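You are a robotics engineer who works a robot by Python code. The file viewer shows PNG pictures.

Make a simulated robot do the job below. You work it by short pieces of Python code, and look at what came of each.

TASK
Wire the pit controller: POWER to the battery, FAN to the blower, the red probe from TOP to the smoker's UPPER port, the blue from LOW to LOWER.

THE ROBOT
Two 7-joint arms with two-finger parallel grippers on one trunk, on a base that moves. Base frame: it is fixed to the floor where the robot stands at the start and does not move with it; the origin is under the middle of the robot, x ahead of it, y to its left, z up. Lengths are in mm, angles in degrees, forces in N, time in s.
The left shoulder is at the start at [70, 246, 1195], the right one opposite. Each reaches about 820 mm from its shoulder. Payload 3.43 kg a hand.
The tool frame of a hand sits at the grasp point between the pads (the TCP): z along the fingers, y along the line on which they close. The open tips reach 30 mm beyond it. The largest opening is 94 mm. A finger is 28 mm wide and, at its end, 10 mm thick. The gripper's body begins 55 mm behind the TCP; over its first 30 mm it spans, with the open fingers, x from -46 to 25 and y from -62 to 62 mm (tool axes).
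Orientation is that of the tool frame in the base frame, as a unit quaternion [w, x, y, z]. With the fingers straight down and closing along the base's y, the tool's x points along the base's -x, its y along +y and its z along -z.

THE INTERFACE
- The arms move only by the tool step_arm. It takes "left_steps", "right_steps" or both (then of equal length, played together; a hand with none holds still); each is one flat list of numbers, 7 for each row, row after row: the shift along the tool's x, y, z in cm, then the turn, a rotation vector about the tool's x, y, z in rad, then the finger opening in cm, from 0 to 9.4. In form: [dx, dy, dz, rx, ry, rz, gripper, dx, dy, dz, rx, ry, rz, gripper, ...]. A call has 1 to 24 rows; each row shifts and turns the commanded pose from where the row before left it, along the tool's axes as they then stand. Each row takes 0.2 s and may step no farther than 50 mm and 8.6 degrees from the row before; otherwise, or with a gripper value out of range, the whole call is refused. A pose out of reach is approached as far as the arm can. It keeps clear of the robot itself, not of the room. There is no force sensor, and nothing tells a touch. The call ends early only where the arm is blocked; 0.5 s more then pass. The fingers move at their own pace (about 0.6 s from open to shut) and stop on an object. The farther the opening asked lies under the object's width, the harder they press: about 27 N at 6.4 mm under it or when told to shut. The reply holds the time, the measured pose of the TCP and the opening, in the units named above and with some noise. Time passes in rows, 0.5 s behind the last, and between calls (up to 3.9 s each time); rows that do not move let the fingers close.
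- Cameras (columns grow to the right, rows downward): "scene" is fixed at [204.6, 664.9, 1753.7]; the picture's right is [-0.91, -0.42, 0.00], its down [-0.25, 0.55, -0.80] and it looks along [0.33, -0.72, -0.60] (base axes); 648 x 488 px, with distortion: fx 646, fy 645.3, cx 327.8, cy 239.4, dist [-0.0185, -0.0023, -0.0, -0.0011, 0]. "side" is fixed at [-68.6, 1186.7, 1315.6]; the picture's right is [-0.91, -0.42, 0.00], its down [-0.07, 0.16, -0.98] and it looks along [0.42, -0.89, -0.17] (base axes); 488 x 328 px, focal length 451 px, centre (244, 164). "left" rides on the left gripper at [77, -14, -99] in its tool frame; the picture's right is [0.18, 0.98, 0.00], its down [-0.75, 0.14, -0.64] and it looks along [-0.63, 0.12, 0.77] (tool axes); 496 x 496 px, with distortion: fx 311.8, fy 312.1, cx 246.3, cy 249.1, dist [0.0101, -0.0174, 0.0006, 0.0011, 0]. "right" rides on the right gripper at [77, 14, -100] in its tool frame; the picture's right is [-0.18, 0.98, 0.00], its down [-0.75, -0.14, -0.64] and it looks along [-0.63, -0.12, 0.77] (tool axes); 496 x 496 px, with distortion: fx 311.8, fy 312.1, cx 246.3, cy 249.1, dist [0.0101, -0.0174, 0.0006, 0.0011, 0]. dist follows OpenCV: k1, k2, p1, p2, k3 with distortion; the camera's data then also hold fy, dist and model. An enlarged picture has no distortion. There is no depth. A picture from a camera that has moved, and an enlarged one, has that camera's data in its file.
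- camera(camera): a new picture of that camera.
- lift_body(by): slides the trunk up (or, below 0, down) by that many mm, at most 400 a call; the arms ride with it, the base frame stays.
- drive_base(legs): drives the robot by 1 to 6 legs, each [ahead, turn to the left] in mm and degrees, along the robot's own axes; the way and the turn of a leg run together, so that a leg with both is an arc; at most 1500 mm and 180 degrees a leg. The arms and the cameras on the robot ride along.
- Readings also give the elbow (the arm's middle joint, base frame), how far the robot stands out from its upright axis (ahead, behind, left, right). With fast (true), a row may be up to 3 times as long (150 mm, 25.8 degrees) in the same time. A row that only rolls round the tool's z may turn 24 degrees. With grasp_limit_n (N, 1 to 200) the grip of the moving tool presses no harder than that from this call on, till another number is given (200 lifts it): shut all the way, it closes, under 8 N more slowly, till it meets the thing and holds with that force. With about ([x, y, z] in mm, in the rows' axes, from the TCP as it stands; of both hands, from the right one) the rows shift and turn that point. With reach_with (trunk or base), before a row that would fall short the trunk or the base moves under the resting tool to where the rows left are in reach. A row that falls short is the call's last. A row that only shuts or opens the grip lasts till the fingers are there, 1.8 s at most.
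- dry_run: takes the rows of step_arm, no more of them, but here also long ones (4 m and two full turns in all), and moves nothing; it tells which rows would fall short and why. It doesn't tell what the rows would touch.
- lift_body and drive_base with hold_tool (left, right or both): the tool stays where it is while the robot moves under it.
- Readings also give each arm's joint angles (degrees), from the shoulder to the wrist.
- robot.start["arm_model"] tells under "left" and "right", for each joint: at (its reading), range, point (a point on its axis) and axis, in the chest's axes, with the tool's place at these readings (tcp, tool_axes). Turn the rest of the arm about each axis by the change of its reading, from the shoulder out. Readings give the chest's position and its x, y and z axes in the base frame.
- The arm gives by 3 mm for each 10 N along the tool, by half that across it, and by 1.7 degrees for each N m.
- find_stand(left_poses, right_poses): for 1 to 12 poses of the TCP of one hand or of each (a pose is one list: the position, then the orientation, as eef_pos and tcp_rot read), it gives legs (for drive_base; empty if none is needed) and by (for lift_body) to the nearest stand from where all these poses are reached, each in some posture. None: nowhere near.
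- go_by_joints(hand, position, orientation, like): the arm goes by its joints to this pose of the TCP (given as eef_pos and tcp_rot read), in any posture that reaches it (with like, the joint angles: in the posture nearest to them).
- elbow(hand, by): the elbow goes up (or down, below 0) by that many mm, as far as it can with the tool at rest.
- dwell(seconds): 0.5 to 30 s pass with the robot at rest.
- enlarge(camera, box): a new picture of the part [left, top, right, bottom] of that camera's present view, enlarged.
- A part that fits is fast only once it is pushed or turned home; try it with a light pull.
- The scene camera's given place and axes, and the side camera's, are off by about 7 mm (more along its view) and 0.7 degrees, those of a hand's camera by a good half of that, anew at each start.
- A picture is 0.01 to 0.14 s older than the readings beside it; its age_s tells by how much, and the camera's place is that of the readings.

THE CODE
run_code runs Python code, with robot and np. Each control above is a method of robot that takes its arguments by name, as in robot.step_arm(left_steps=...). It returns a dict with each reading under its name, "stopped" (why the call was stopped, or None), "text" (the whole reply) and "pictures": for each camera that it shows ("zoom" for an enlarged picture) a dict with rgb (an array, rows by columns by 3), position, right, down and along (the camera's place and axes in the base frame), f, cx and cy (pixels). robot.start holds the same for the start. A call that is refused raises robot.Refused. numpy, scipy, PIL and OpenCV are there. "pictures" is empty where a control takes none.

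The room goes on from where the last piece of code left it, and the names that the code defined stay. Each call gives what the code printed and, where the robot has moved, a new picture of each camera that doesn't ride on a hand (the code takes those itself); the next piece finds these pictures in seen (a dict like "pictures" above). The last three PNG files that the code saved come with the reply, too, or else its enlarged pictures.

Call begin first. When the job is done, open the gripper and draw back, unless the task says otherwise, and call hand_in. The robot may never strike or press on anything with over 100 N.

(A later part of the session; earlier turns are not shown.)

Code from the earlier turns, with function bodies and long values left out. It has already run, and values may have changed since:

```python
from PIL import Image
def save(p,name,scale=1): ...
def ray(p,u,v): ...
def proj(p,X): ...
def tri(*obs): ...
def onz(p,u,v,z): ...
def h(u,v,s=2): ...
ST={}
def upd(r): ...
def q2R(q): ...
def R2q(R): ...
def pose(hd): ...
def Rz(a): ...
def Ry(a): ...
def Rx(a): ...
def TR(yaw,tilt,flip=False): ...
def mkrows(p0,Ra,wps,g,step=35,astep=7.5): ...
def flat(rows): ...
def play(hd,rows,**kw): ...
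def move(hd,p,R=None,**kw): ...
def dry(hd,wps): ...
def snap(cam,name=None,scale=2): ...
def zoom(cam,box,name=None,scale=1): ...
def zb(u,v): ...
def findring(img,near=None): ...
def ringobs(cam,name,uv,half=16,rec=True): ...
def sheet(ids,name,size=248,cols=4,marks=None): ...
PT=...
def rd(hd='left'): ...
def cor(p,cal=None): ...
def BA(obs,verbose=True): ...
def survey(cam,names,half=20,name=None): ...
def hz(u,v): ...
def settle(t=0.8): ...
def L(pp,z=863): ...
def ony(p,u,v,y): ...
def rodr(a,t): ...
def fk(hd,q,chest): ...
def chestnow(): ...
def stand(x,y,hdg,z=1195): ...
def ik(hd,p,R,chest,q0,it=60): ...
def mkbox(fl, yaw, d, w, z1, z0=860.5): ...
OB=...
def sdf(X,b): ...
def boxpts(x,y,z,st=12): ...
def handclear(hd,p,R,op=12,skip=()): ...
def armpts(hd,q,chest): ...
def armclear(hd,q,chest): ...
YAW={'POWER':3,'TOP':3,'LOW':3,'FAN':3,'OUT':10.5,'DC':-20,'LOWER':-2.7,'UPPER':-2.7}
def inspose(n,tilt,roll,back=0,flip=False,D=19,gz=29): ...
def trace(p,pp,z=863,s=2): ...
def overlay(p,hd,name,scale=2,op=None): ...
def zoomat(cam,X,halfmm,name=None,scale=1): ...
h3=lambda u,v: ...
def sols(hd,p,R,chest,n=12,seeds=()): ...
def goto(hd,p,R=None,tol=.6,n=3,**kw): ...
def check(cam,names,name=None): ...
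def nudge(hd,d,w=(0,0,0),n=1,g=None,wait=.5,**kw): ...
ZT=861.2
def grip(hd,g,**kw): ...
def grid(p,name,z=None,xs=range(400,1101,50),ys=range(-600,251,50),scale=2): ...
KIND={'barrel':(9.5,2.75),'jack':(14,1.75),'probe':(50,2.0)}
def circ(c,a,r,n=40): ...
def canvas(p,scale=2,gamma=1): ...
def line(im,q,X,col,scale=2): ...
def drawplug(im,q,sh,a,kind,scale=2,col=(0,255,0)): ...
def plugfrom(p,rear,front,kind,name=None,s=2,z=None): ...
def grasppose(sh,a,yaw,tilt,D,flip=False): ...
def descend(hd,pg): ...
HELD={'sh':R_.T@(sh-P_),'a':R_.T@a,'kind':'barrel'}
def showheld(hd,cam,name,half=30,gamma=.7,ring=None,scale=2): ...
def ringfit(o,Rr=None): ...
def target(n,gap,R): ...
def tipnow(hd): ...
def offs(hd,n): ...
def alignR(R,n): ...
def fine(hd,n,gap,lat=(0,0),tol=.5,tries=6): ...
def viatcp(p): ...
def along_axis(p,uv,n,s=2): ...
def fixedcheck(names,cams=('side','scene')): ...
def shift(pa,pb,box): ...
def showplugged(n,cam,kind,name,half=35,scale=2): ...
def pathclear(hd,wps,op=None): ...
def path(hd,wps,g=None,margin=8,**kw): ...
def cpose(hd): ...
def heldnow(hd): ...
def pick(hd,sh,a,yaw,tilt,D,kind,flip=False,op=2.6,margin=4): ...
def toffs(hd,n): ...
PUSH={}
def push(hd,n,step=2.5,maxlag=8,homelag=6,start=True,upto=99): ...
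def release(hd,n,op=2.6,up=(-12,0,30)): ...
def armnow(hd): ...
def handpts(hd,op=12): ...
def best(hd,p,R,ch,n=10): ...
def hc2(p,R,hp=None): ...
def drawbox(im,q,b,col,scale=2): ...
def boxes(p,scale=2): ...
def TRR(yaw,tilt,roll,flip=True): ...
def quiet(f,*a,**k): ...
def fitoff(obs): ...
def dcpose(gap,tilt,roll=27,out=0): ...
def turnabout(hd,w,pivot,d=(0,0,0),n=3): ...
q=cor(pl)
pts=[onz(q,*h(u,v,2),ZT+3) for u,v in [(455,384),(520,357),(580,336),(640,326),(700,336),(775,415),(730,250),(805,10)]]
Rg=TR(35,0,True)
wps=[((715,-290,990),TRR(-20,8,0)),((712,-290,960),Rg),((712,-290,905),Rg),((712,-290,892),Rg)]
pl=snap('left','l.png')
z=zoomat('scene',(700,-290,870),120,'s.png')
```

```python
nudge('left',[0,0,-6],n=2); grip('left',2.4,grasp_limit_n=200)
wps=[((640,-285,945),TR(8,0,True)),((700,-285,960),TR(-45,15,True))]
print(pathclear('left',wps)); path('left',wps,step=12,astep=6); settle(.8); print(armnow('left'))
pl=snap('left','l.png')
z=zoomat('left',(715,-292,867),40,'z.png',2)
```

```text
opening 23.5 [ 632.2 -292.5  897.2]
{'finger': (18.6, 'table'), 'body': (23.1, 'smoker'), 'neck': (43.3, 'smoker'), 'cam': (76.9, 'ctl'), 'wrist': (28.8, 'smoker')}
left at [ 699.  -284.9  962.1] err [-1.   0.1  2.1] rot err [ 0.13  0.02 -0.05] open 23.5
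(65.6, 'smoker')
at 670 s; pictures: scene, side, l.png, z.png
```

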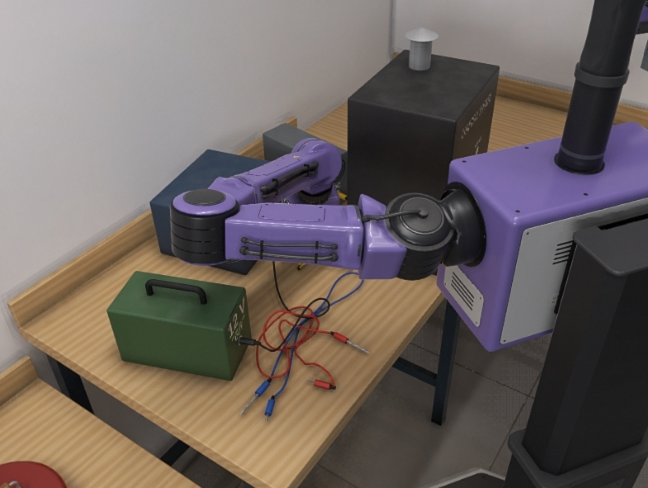

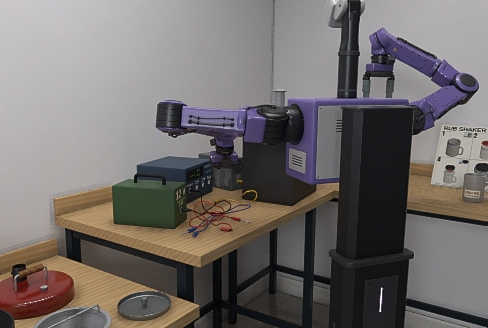

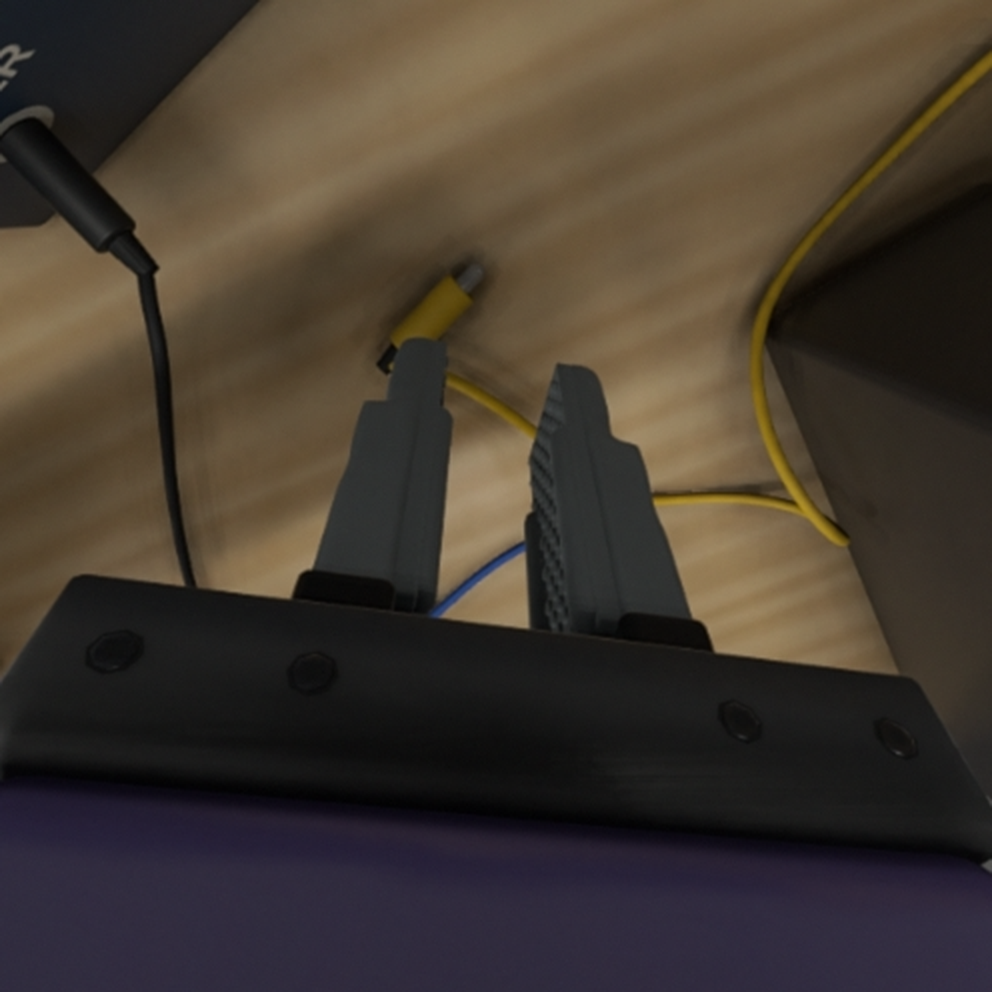

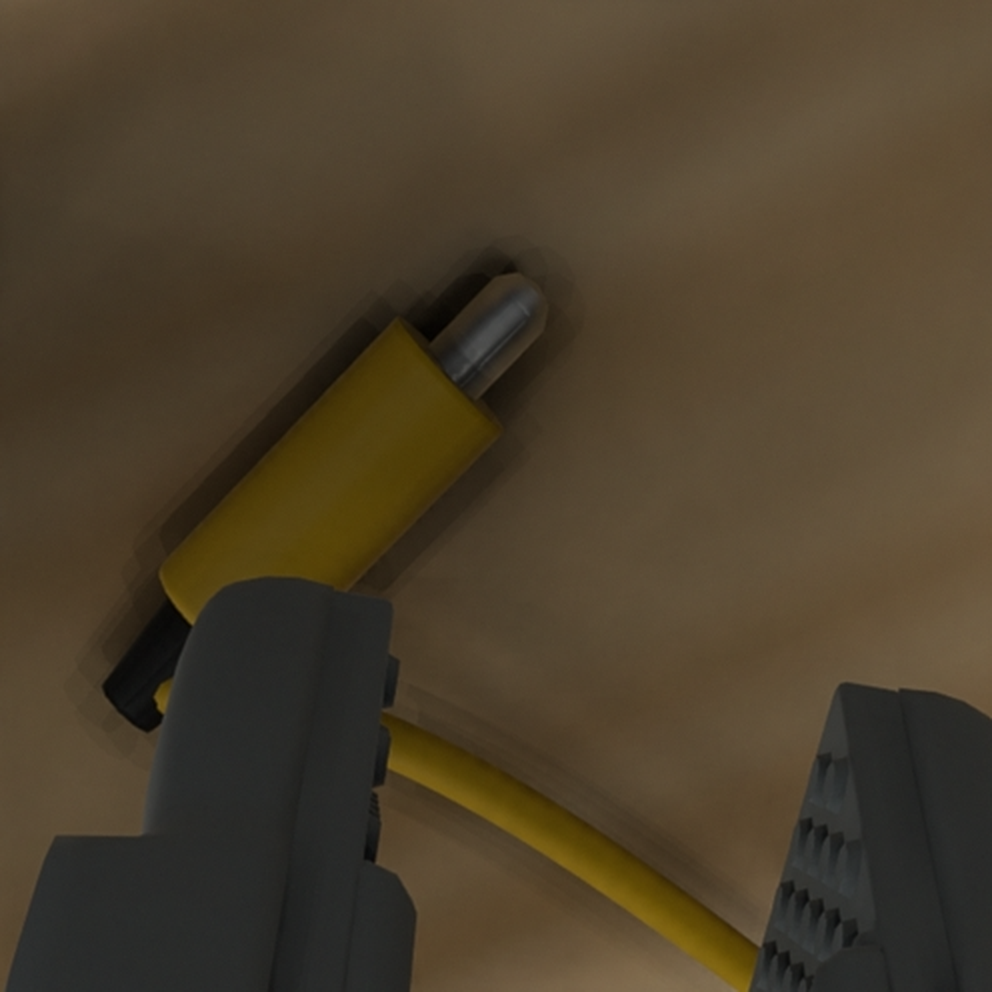

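```python
sh,a,yaw=plugfrom(z,(222,630),(450,373),'barrel','z.png')
def plugbox(n,L=42): 
    R_=Rz(YAW[n]); return (PT[n]-R_[:,0]*L/2,R_,np.array([L/2,7,7.]))
for n in ('POWER','OUT'): OB['plug'+n]=plugbox(n)
hp=handpts('left',10.5)
for tilt in (15,20,25,28):
    pg,Rg=grasppose(sh,a,yaw,tilt,17,True); print('tilt',tilt,'pick',hc2(pg,Rg,handpts('left',24)),best('left',pg,Rg,chestnow(),n=3))
    for roll in (0,15,30,40):
        o=[]
        for back in (0,20):
            p_,R_=inspose('FAN',tilt,roll,back,True,17,28); c=hc2(p_,R_,hp); b=best('left',p_,R_,chestnow(),n=2)
            o.append((min((v,k) for k,v in c.items() if k!='finger'),b[0][:2] if b else None))
        print('   roll',roll,o)
```

```text
shoulder [ 724.92 -294.59  867.2 ] yaw -77.9 len 27.6
tilt 15 pick {'finger': (1.0, 'table'), 'body': (24.9, 'plugPOWER'), 'neck': (62.5, 'ctl'), 'cam': (55.1, 'ctl'), 'wrist': (76.6, 'ctl')} [(22, (60.9, 'ctl'), [110.0, 76.0, 48.0, 120.0, -84.0, -63.0, -150.0])]
   roll 0 [(((15.1, 'ctl'), 'body'), (47, (25.7, 'smoker'))), (((15.3, 'blower'), 'body'), (54, (7.7, 'smoker')))]
   roll 15 [(((15.1, 'ctl'), 'body'), (46, (28.2, 'smoker'))), (((21.0, 'smoker'), 'wrist'), (43, (11.4, 'smoker')))]
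   roll 30 [(((12.7, 'ctl'), 'cam'), (39, (59.0, 'smoker'))), (((12.7, 'ctl'), 'cam'), (35, (46.9, 'smoker')))]
   roll 40 [(((-5.2, 'ctl'), 'cam'), (35, (44.3, 'ctl'))), (((-5.2, 'ctl'), 'cam'), (32, (61.7, 'ctl')))]
tilt 20 pick {'finger': (1.1, 'table'), 'body': (24.0, 'plugPOWER'), 'neck': (64.3, 'ctl'), 'cam': (58.1, 'ctl'), 'wrist': (76.2, 'ctl')} [(20, (60.5, 'ctl'), [83.0, 82.0, 76.0, 122.0, -90.0, -62.0, -152.0])]
   roll 0 [(((15.1, 'blower'), 'body'), (54, (9.1, 'smoker'))), (((4.7, 'smoker'), 'wrist'), (51, (-10.3, 'smoker')))]
   roll 15 [(((22.5, 'smoker'), 'wrist'), (44, (12.2, 'smoker'))), (((3.1, 'smoker'), 'wrist'), (40, (-3.1, 'smoker')))]
   roll 30 [(((16.1, 'ctl'), 'cam'), (36, (47.2, 'smoker'))), (((16.1, 'ctl'), 'cam'), (33, (31.1, 'smoker')))]
   roll 40 [(((-2.1, 'ctl'), 'cam'), (33, (46.3, 'ctl'))), (((-1.6, 'ctl'), 'cam'), (30, (52.9, 'smoker')))]
tilt 25 pick {'finger': (1.1, 'table'), 'body': (24.3, 'plugPOWER'), 'neck': (66.1, 'ctl'), 'cam': (60.5, 'ctl'), 'wrist': (76.0, 'ctl')} [(20, (60.2, 'ctl'), [144.0, 52.0, -0.0, 124.0, -94.0, -18.0, -151.0])]
   roll 0 [(((7.1, 'smoker'), 'wrist'), (52, (-8.1, 'smoker'))), (((-12.8, 'smoker'), 'wrist'), (49, (-27.6, 'smoker')))]
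   roll 15 [(((4.9, 'smoker'), 'wrist'), (42, (-1.4, 'smoker'))), (((-14.1, 'smoker'), 'wrist'), (38, (-14.3, 'smoker')))]
   roll 30 [(((18.6, 'ctl'), 'cam'), (4, (27.1, 'smoker'))), (((19.6, 'smoker'), 'wrist'), (31, (18.5, 'smoker')))]
   roll 40 [(((0.1, 'ctl'), 'cam'), (28, (48.9, 'smoker'))), (((10.4, 'ctl'), 'cam'), (28, (39.2, 'smoker')))]
tilt 28 pick {'finger': (1.1, 'table'), 'body': (24.2, 'plugPOWER'), 'neck': (67.1, 'ctl'), 'cam': (62.0, 'ctl'), 'wrist': (76.7, 'ctl')} [(16, (59.8, 'ctl'), [131.0, 84.0, 23.0, 125.0, -97.0, -45.0, -156.0])]
   roll 0 [(((-3.1, 'smoker'), 'wrist'), (36, (-19.4, 'smoker'))), (((-23.0, 'smoker'), 'wrist'), (47, (-37.6, 'smoker')))]
   roll 15 [(((-5.3, 'smoker'), 'wrist'), (40, (-8.5, 'smoker'))), (((-23.9, 'smoker'), 'wrist'), (37, (-18.9, 'smoker')))]
   roll 30 [(((19.7, 'ctl'), 'cam'), (33, (23.6, 'smoker'))), (((13.0, 'smoker'), 'wrist'), (30, (8.8, 'smoker')))]
   roll 40 [(((1.0, 'ctl'), 'cam'), (26, (39.1, 'smoker'))), (((18.0, 'ctl'), 'cam'), (27, (31.1, 'smoker')))]
at 670 s; pictures: z.png
```

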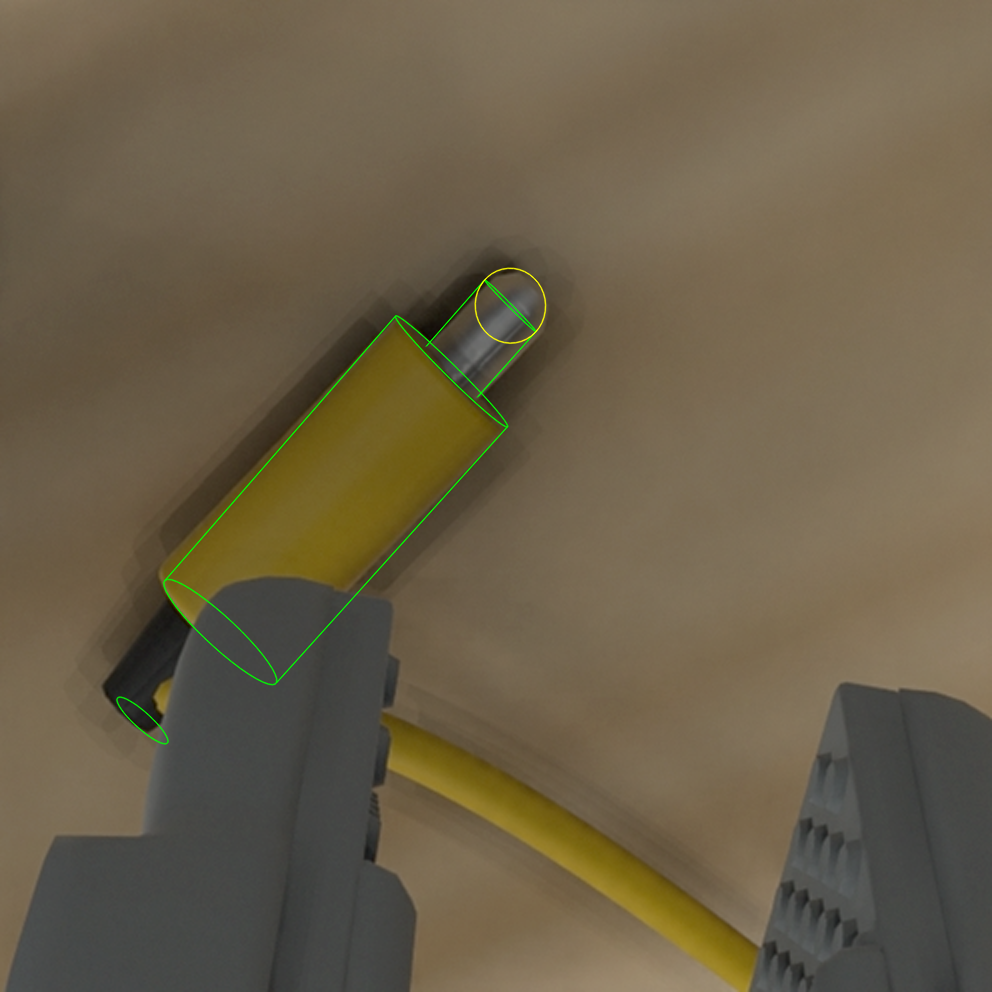

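```python
sh=sh+np.array([.3,.1,0])
pg,Rg=grasppose(sh,a,yaw-1,22,18,True)
move('left',pg+[0,0,40],Rg,step=12,astep=5); print(ST['left_joint angles'])
pick('left',sh,a,yaw-1,22,18,'barrel',flip=True,op=2.4)
nudge('left',[0,0,25],n=4); settle(.5)
showheld('left','left','l1.png',half=25)
snap('left','l.png');
```

```text
left at [ 720.9 -265.8  932.9] err [ 1.6   0.05 -1.56] rot err [-0.2  -0.08  0.1 ] open 23.5
[106.9, 85.4, 57.3, 125.4, -83.9, -63.7, -155.1]
left at [ 717.6 -265.4  910.3] err [-0.22  0.74 -0.16] rot [-0.13  0.01  0.09] open 23.5 q [ 105.   84.   55.  124.  -88.  -60. -155.]
down [-0.42 -1.26 -0.36]
down [-0.42 -1.26 -0.76]
opening 10.5 [ 717.5 -267.3  893.7]
{'sh': array([15.97, -1.5 , 33.67]), 'a': array([0.93, 0.  , 0.38]), 'kind': 'barrel'}
at 681 s; pictures: scene, side, l1.png, l.png
```

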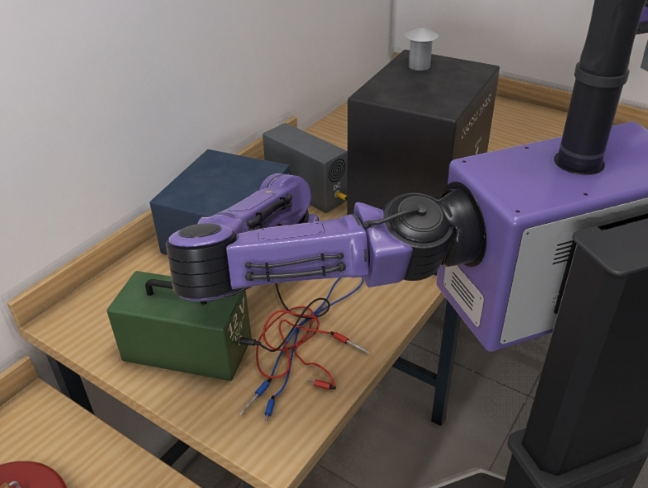

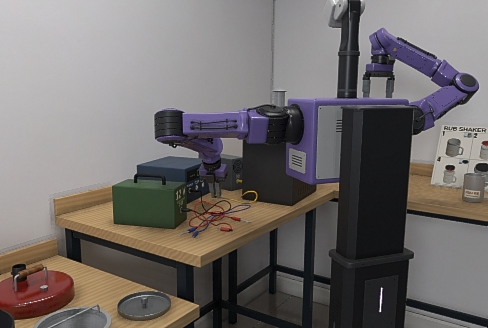

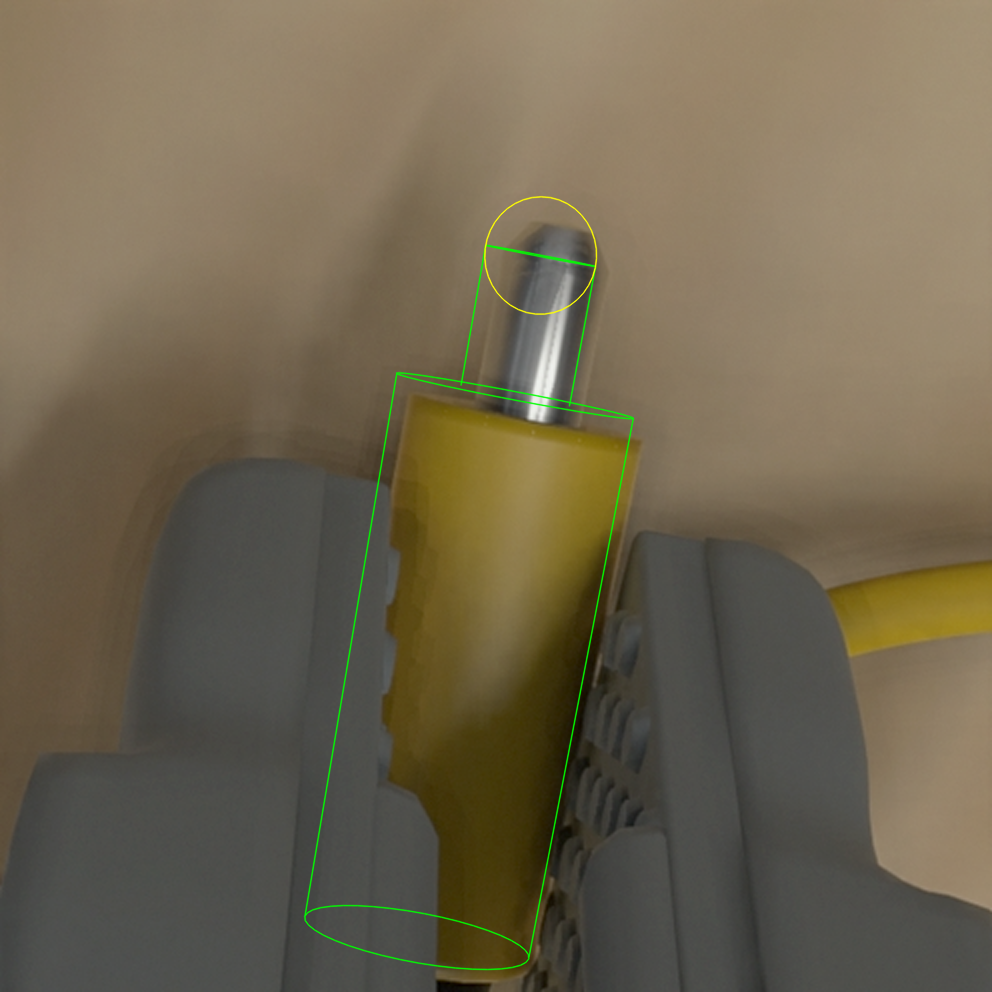

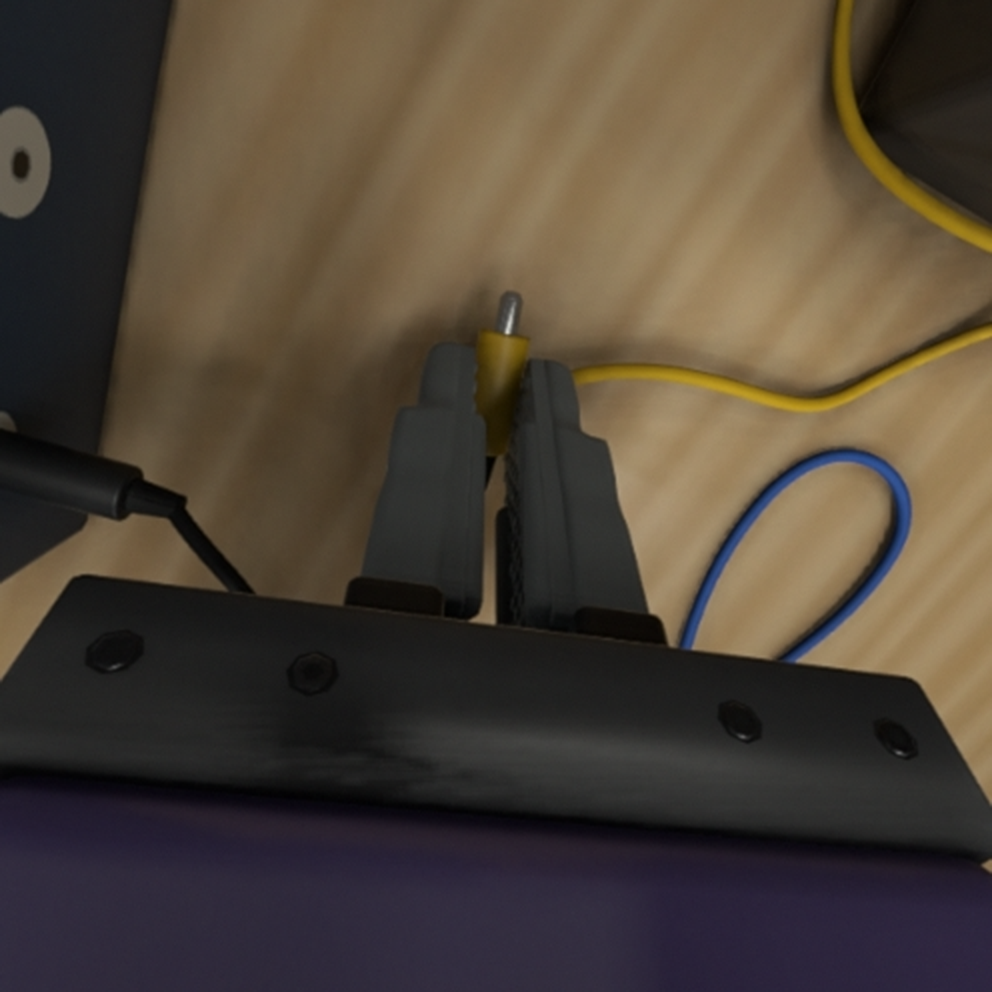

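```python
HELD['sh']=HELD['sh']-1.1*HELD['a']; HELD['sh'][1]=-.8
Ri=alignR(inspose('FAN',22,29,0,True)[1],'FAN')
wps=[((738,-300,945),TRR(-50,22,8)),((765,-340,945),TRR(-20,22,20)),(target('FAN',14,Ri)+[0,10,8],Ri),(target('FAN',14,Ri),Ri)]
print(pathclear('left',wps),[best('left',*w,chestnow(),n=2) for w in wps]); r=dry('left',wps)
path('left',wps,step=10,astep=5); settle(.8); print(armnow('left'),ST['left_joint angles'])
print(offs('left','FAN'),toffs('left','FAN'))
showheld('left','left','l1.png',half=28,ring='FAN')
showheld('left','side','d1.png',half=28,ring='FAN')
snap('left','l.png');
```

```text
{'finger': (26.2, 'ctl'), 'body': (22.8, 'ctl'), 'neck': (34.0, 'smoker'), 'cam': (19.6, 'ctl'), 'wrist': (22.0, 'smoker')} [[(22, (92.2, 'ctl'), [88.0, 79.0, 79.0, 122.0, -87.0, -67.0, -119.0])], [(28, (81.6, 'smoker'), [93.0, 72.0, 72.0, 116.0, -97.0, -60.0, -83.0])], [(30, (31.5, 'smoker'), [89.0, 64.0, 74.0, 114.0, -112.0, -64.0, -43.0])], [(32, (22.2, 'smoker'), [111.0, 55.0, 47.0, 112.0, -113.0, -52.0, -36.0])]]
every row is in reach
left at [ 770.3 -389.2  933.8] err [0.05 1.38 0.08] rot err [ 0.15 -0.1   0.13] open 10.5
(24.3, 'smoker') [101.9, 59.1, 59.9, 112.2, -111.7, -59.0, -40.0]
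[-13.79  -1.06  -0.23] [-14.1    1.53   0.22]
at 686 s; pictures: scene, side, l1.png, d1.png, l.png
```

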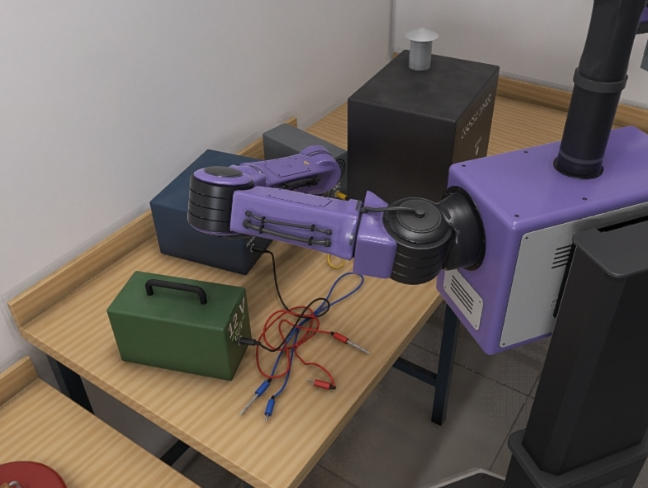

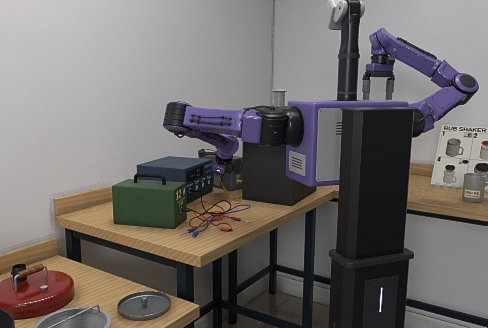

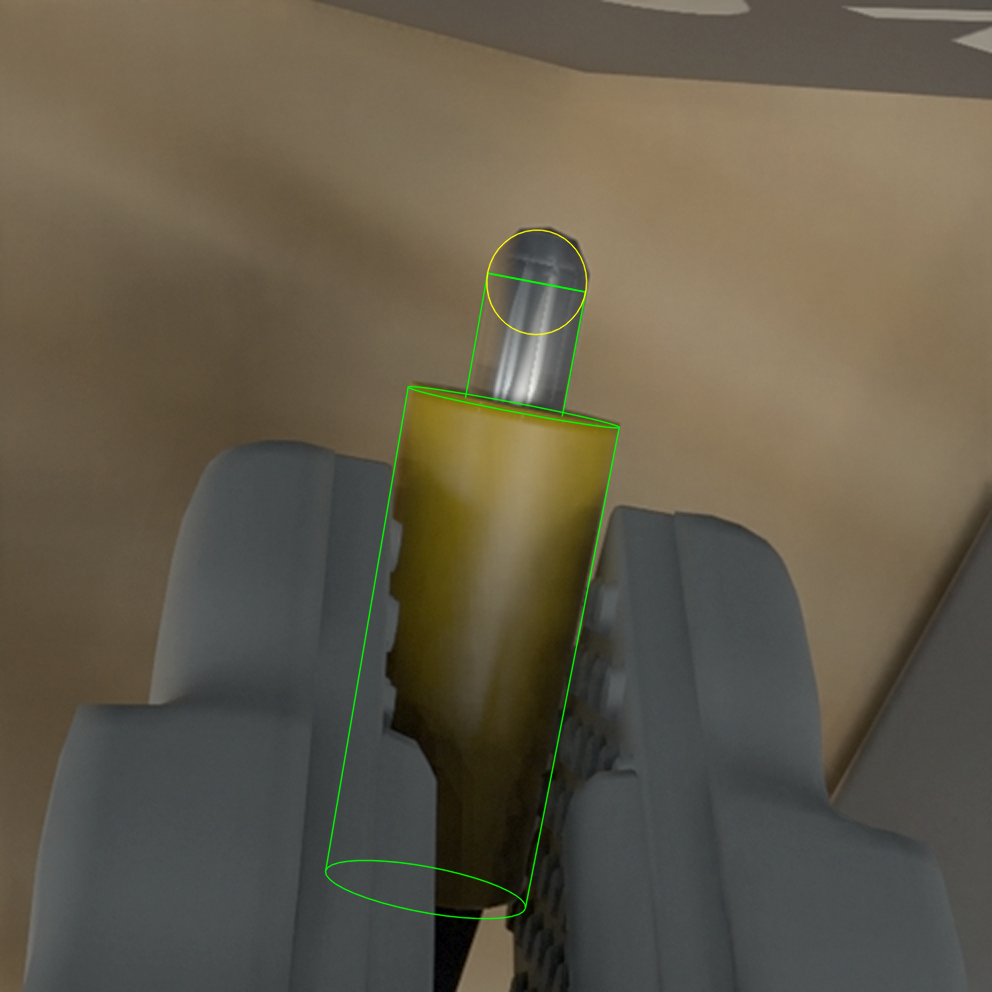

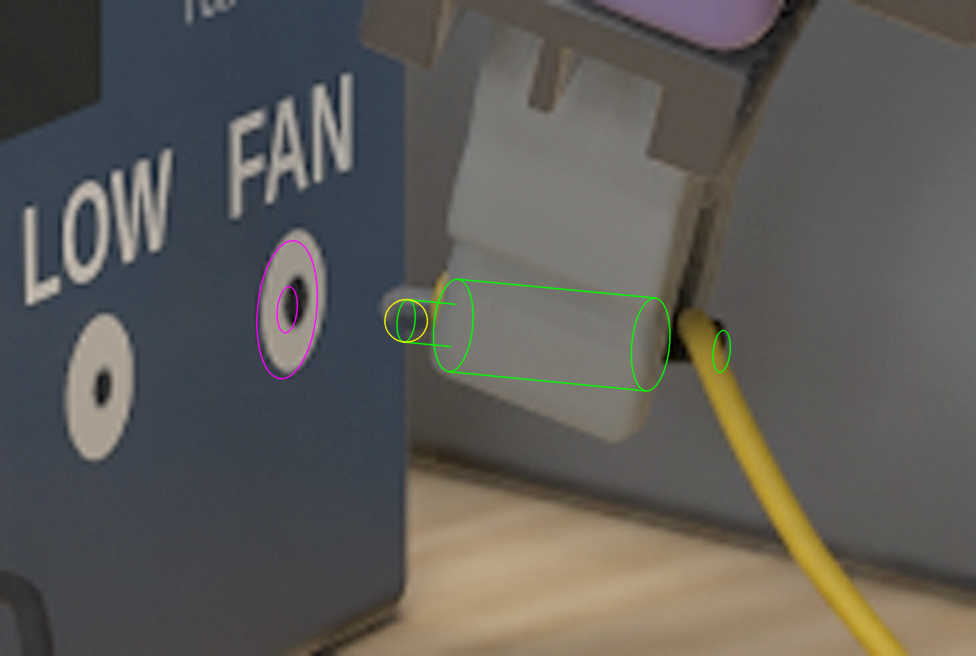

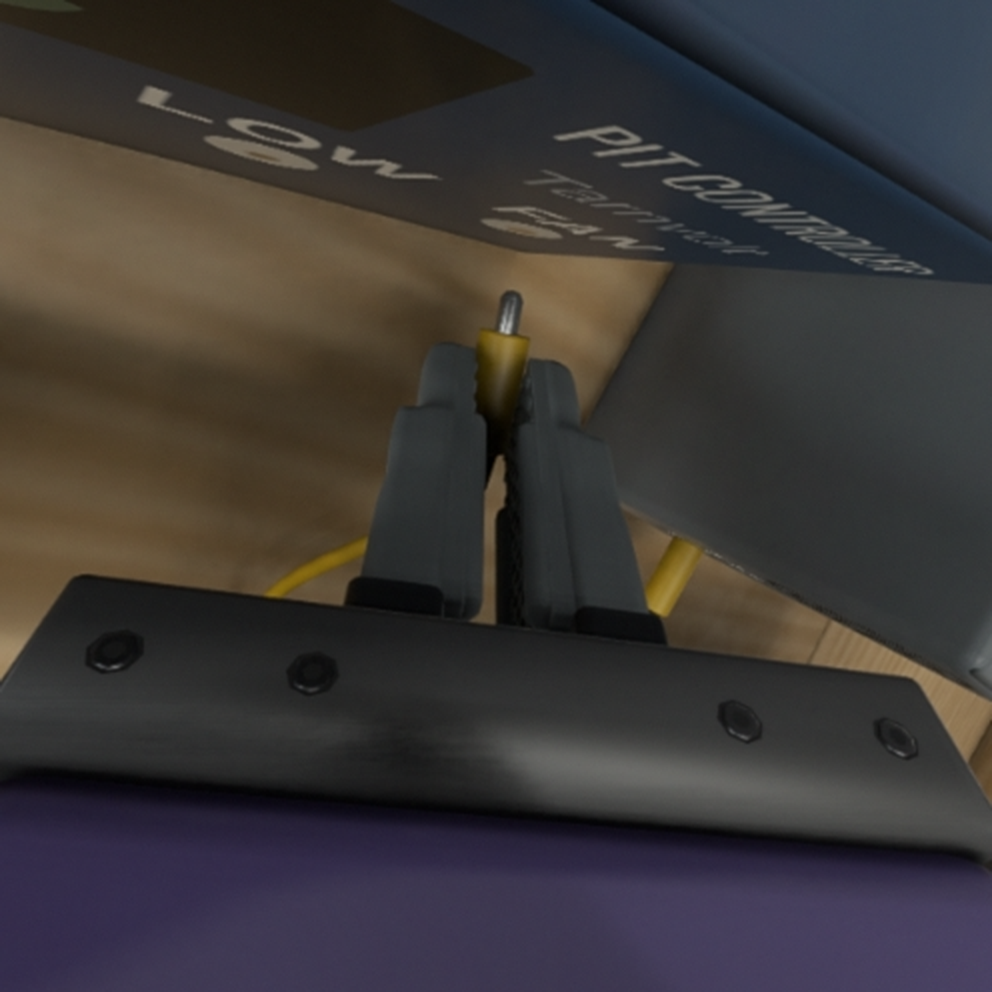

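```python
ar=Rz(YAW['FAN'])
nudge('left',ar@[9.5,0,-.4],n=3,wait=.8)
print(offs('left','FAN'),toffs('left','FAN'))
def look2(n,cams=('left','side'),half=16,gap=4,hd='left'):
    for cam in cams:
        z=zoomat(cam,PT[n]-gap*Rz(YAW[n])[:,0],half); im=canvas(z,2,.6); q=cor(z); a_=Rz(YAW[n])[:,0]
        s_,ah=heldnow(hd); L=KIND[HELD['kind']][0]
        line(im,q,np.array([s_+ah*L,s_+ah*(L+gap+6)]),(0,255,0),2)
        Image.fromarray(im).save(f'{cam}_z.png')
        print(cam,'ring px',np.round(np.array(proj(q,PT[n]))*2),'tip px',np.round(np.array(proj(q,s_+ah*L))*2),'px/mm',round(2*q['f']/((PT[n]-q['position'])@q['along']),1))
look2('FAN')
```

```text
[-2.92 -1.77 -1.26] [-4.05  0.35 -0.78]
left ring px [520. 366.] tip px [525. 467.] px/mm 31.2
side ring px [461. 326.] tip px [487. 335.] px/mm 7.7
at 688 s; pictures: scene, side, left_z.png, side_z.png
```

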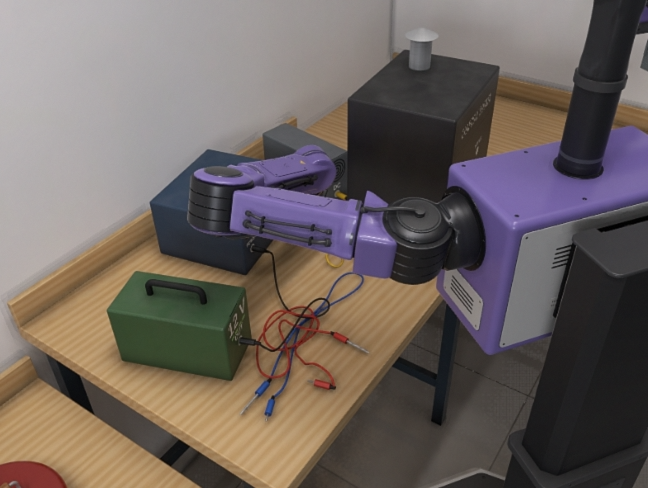

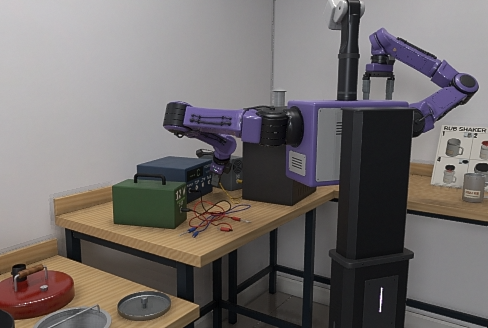

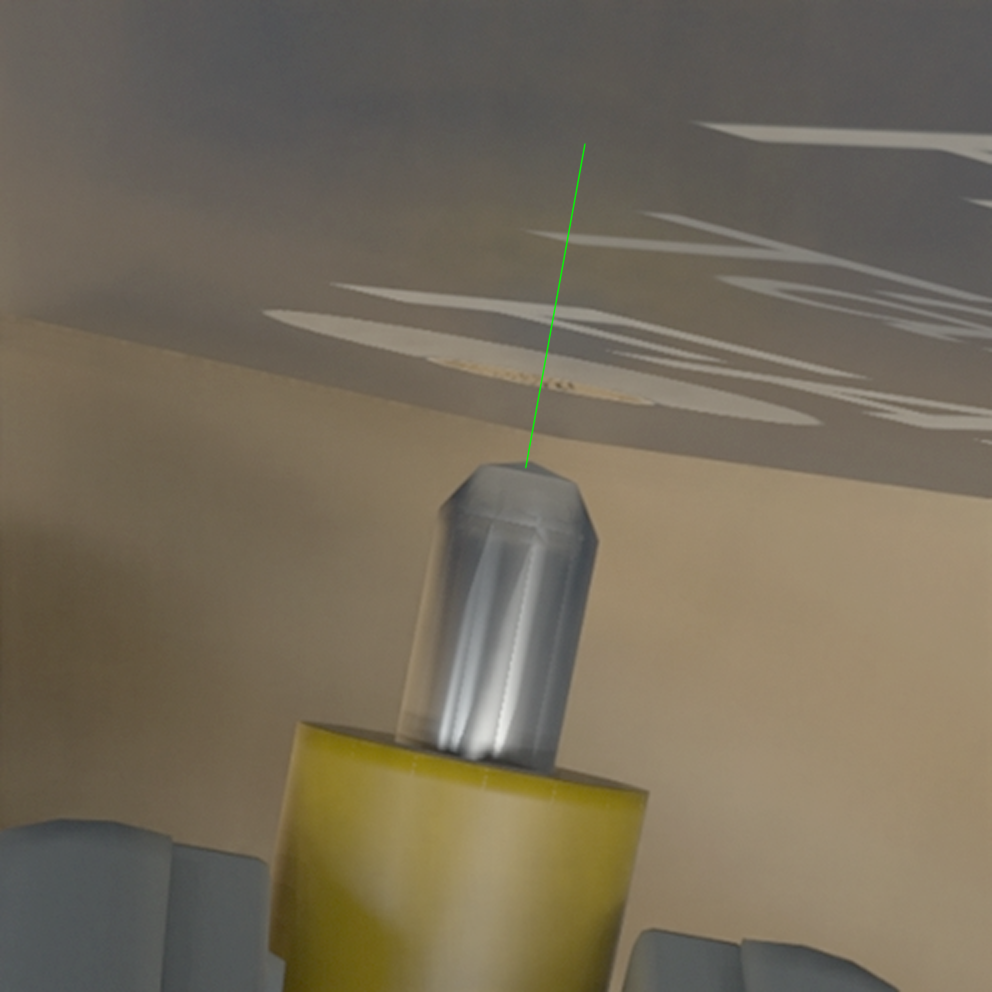

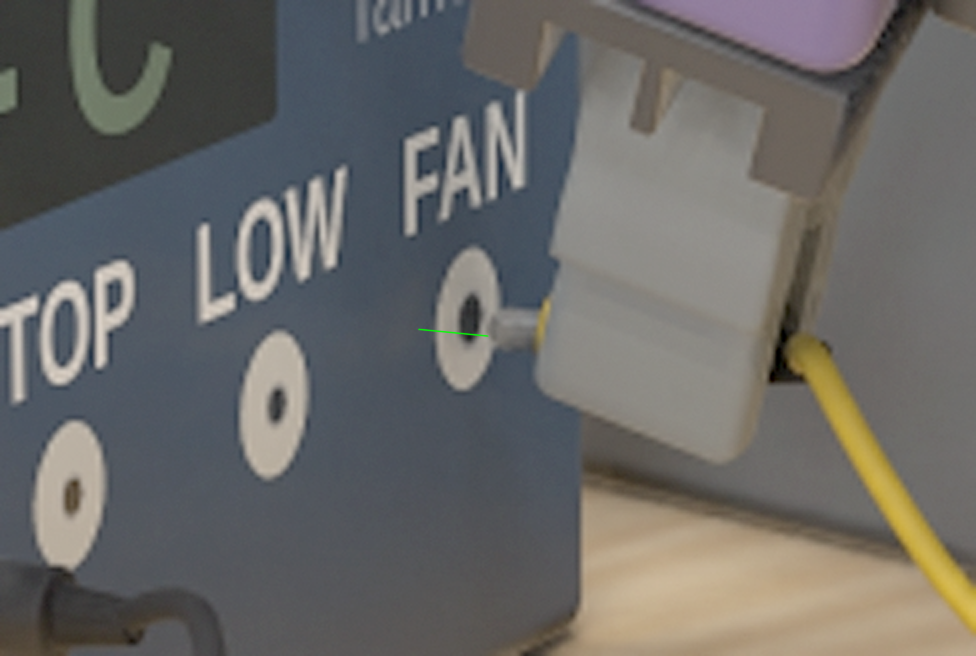

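```python
nudge('left',ar@[0,.4,.7])
push('left','FAN',step=2.2,maxlag=7.5,homelag=5.5)
z=zoomat('side',PT['FAN'],18); Image.fromarray(canvas(z,2,.7)).save('d0.png')
z=zoomat('left',PT['FAN']-8*ar[:,0],25); Image.fromarray(canvas(z,2,.6)).save('l0.png')
```

```text
cmd -1.5 depth -1.2 lag -0.4 [-1.84  0.62  0.32] [-0.55 -0.66  1.48] 10.5
cmd 0.7 depth -0.4 lag 1.0 [-0.84  0.48 -0.24] [ 0.09 -0.81 -0.5 ] 10.5
cmd 2.9 depth 1.2 lag 1.7 [ 1.14  1.67 -0.54] [ 1.23 -0.43 -0.59] 10.5
cmd 5.1 depth 2.1 lag 2.9 [ 2.52  0.37 -0.4 ] [ 1.7  -0.75 -0.08] 10.5
cmd 7.3 depth 2.9 lag 4.4 [ 1.85  0.29 -0.19] [ 3.91 -0.95  0.23] 10.5
cmd 9.5 depth 3.2 lag 6.3 [ 2.45  2.09 -0.9 ] [ 3.85  0.25 -0.16] 10.5
cmd 11.7 depth 7.7 lag 3.9 [ 6.74  1.85 -1.8 ] [ 8.73 -0.02 -0.99] 10.5
cmd 13.9 depth 8.8 lag 5.0 [ 8.46  0.43 -1.26] [ 9.23 -0.66 -0.31] 10.5
cmd 16.1 depth 9.5 lag 6.6 [ 8.46  0.39 -1.29] [10.52  0.31 -0.38] 10.5
at 698 s; pictures: scene, side, d0.png, l0.png
```

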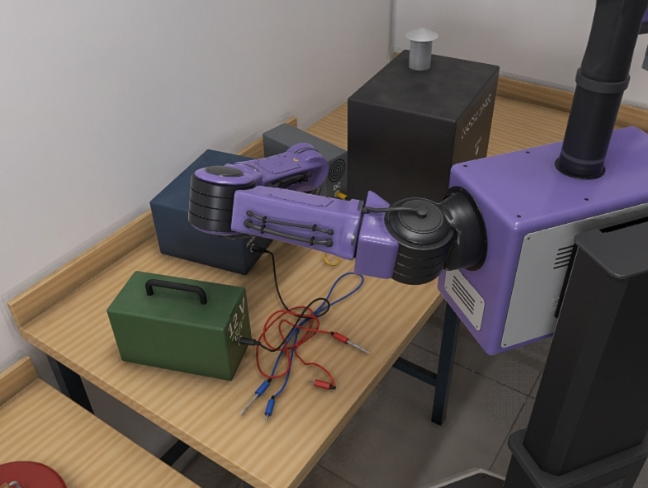

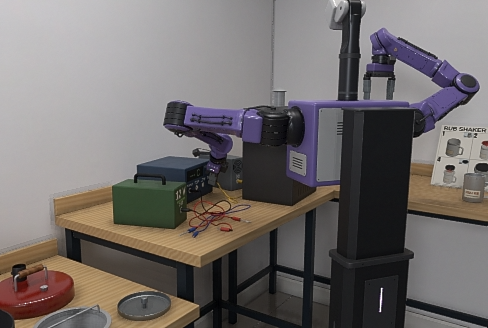

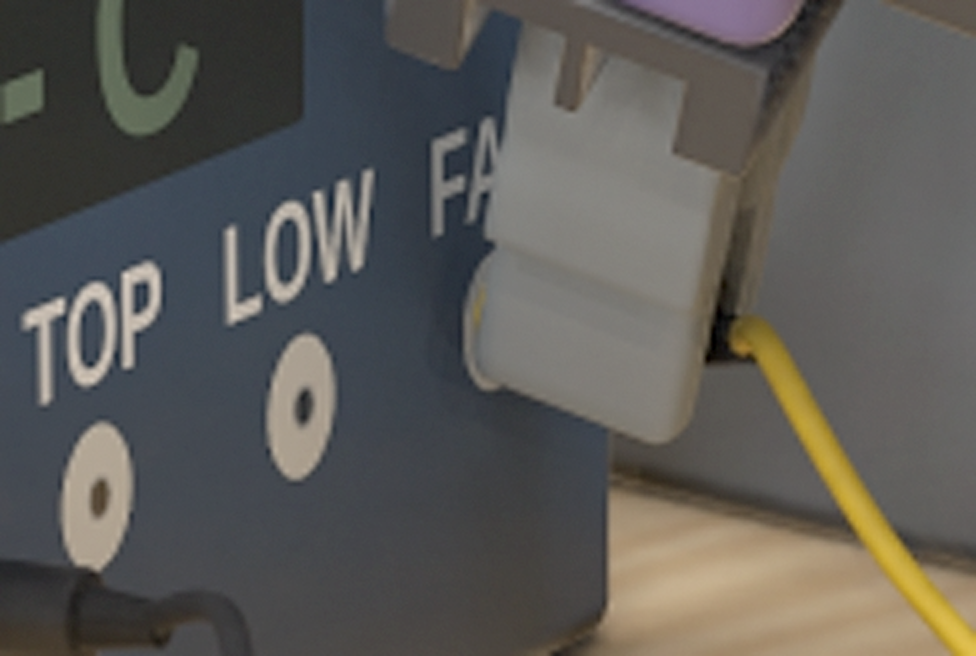

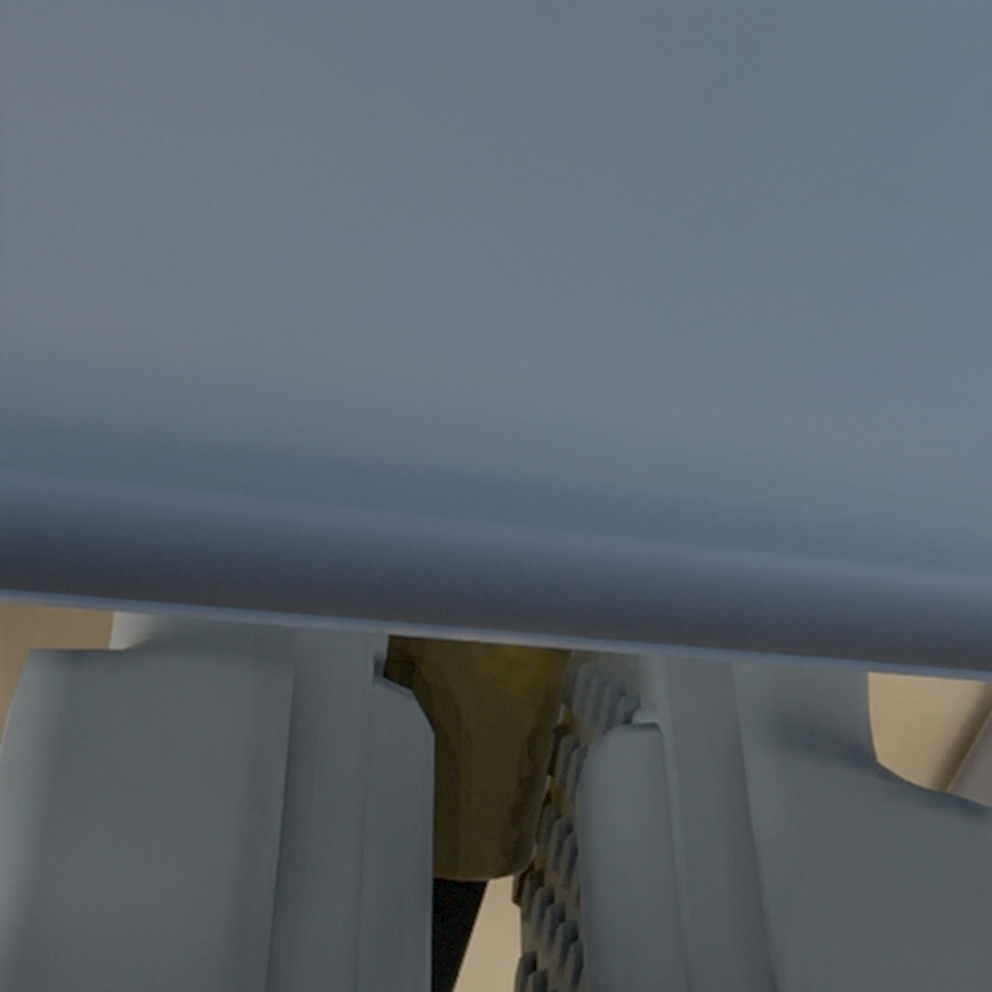

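```python
nudge('left',ar@[-(PUSH['lag']-1.5),0,0],n=2); print(toffs('left','FAN'))
grip('left',2.2)
P_,R_=pose('left')
nudge('left',-R_[:,2]*30,n=4); print(armnow('left'))
move('left',pose('left')[0]-R_[:,2]*35,R_,step=10); settle(.6); print(armnow('left'))
showplugged('FAN','side','barrel','d1.png')
showplugged('FAN','left','barrel','l1.png',half=30)
snap('left','l.png');
```

```text
[ 8.47  0.43 -1.3 ]
opening 21.7 [ 793.7 -389.6  932.1]
(42.4, 'smoker')
left at [ 767.9 -360.7  986.6] err [-0.37  0.13  0.14] rot err [-0.11 -0.01 -0.02] open 21.7
(44.5, 'smoker')
at 704 s; pictures: scene, side, d1.png, l1.png, l.png
```

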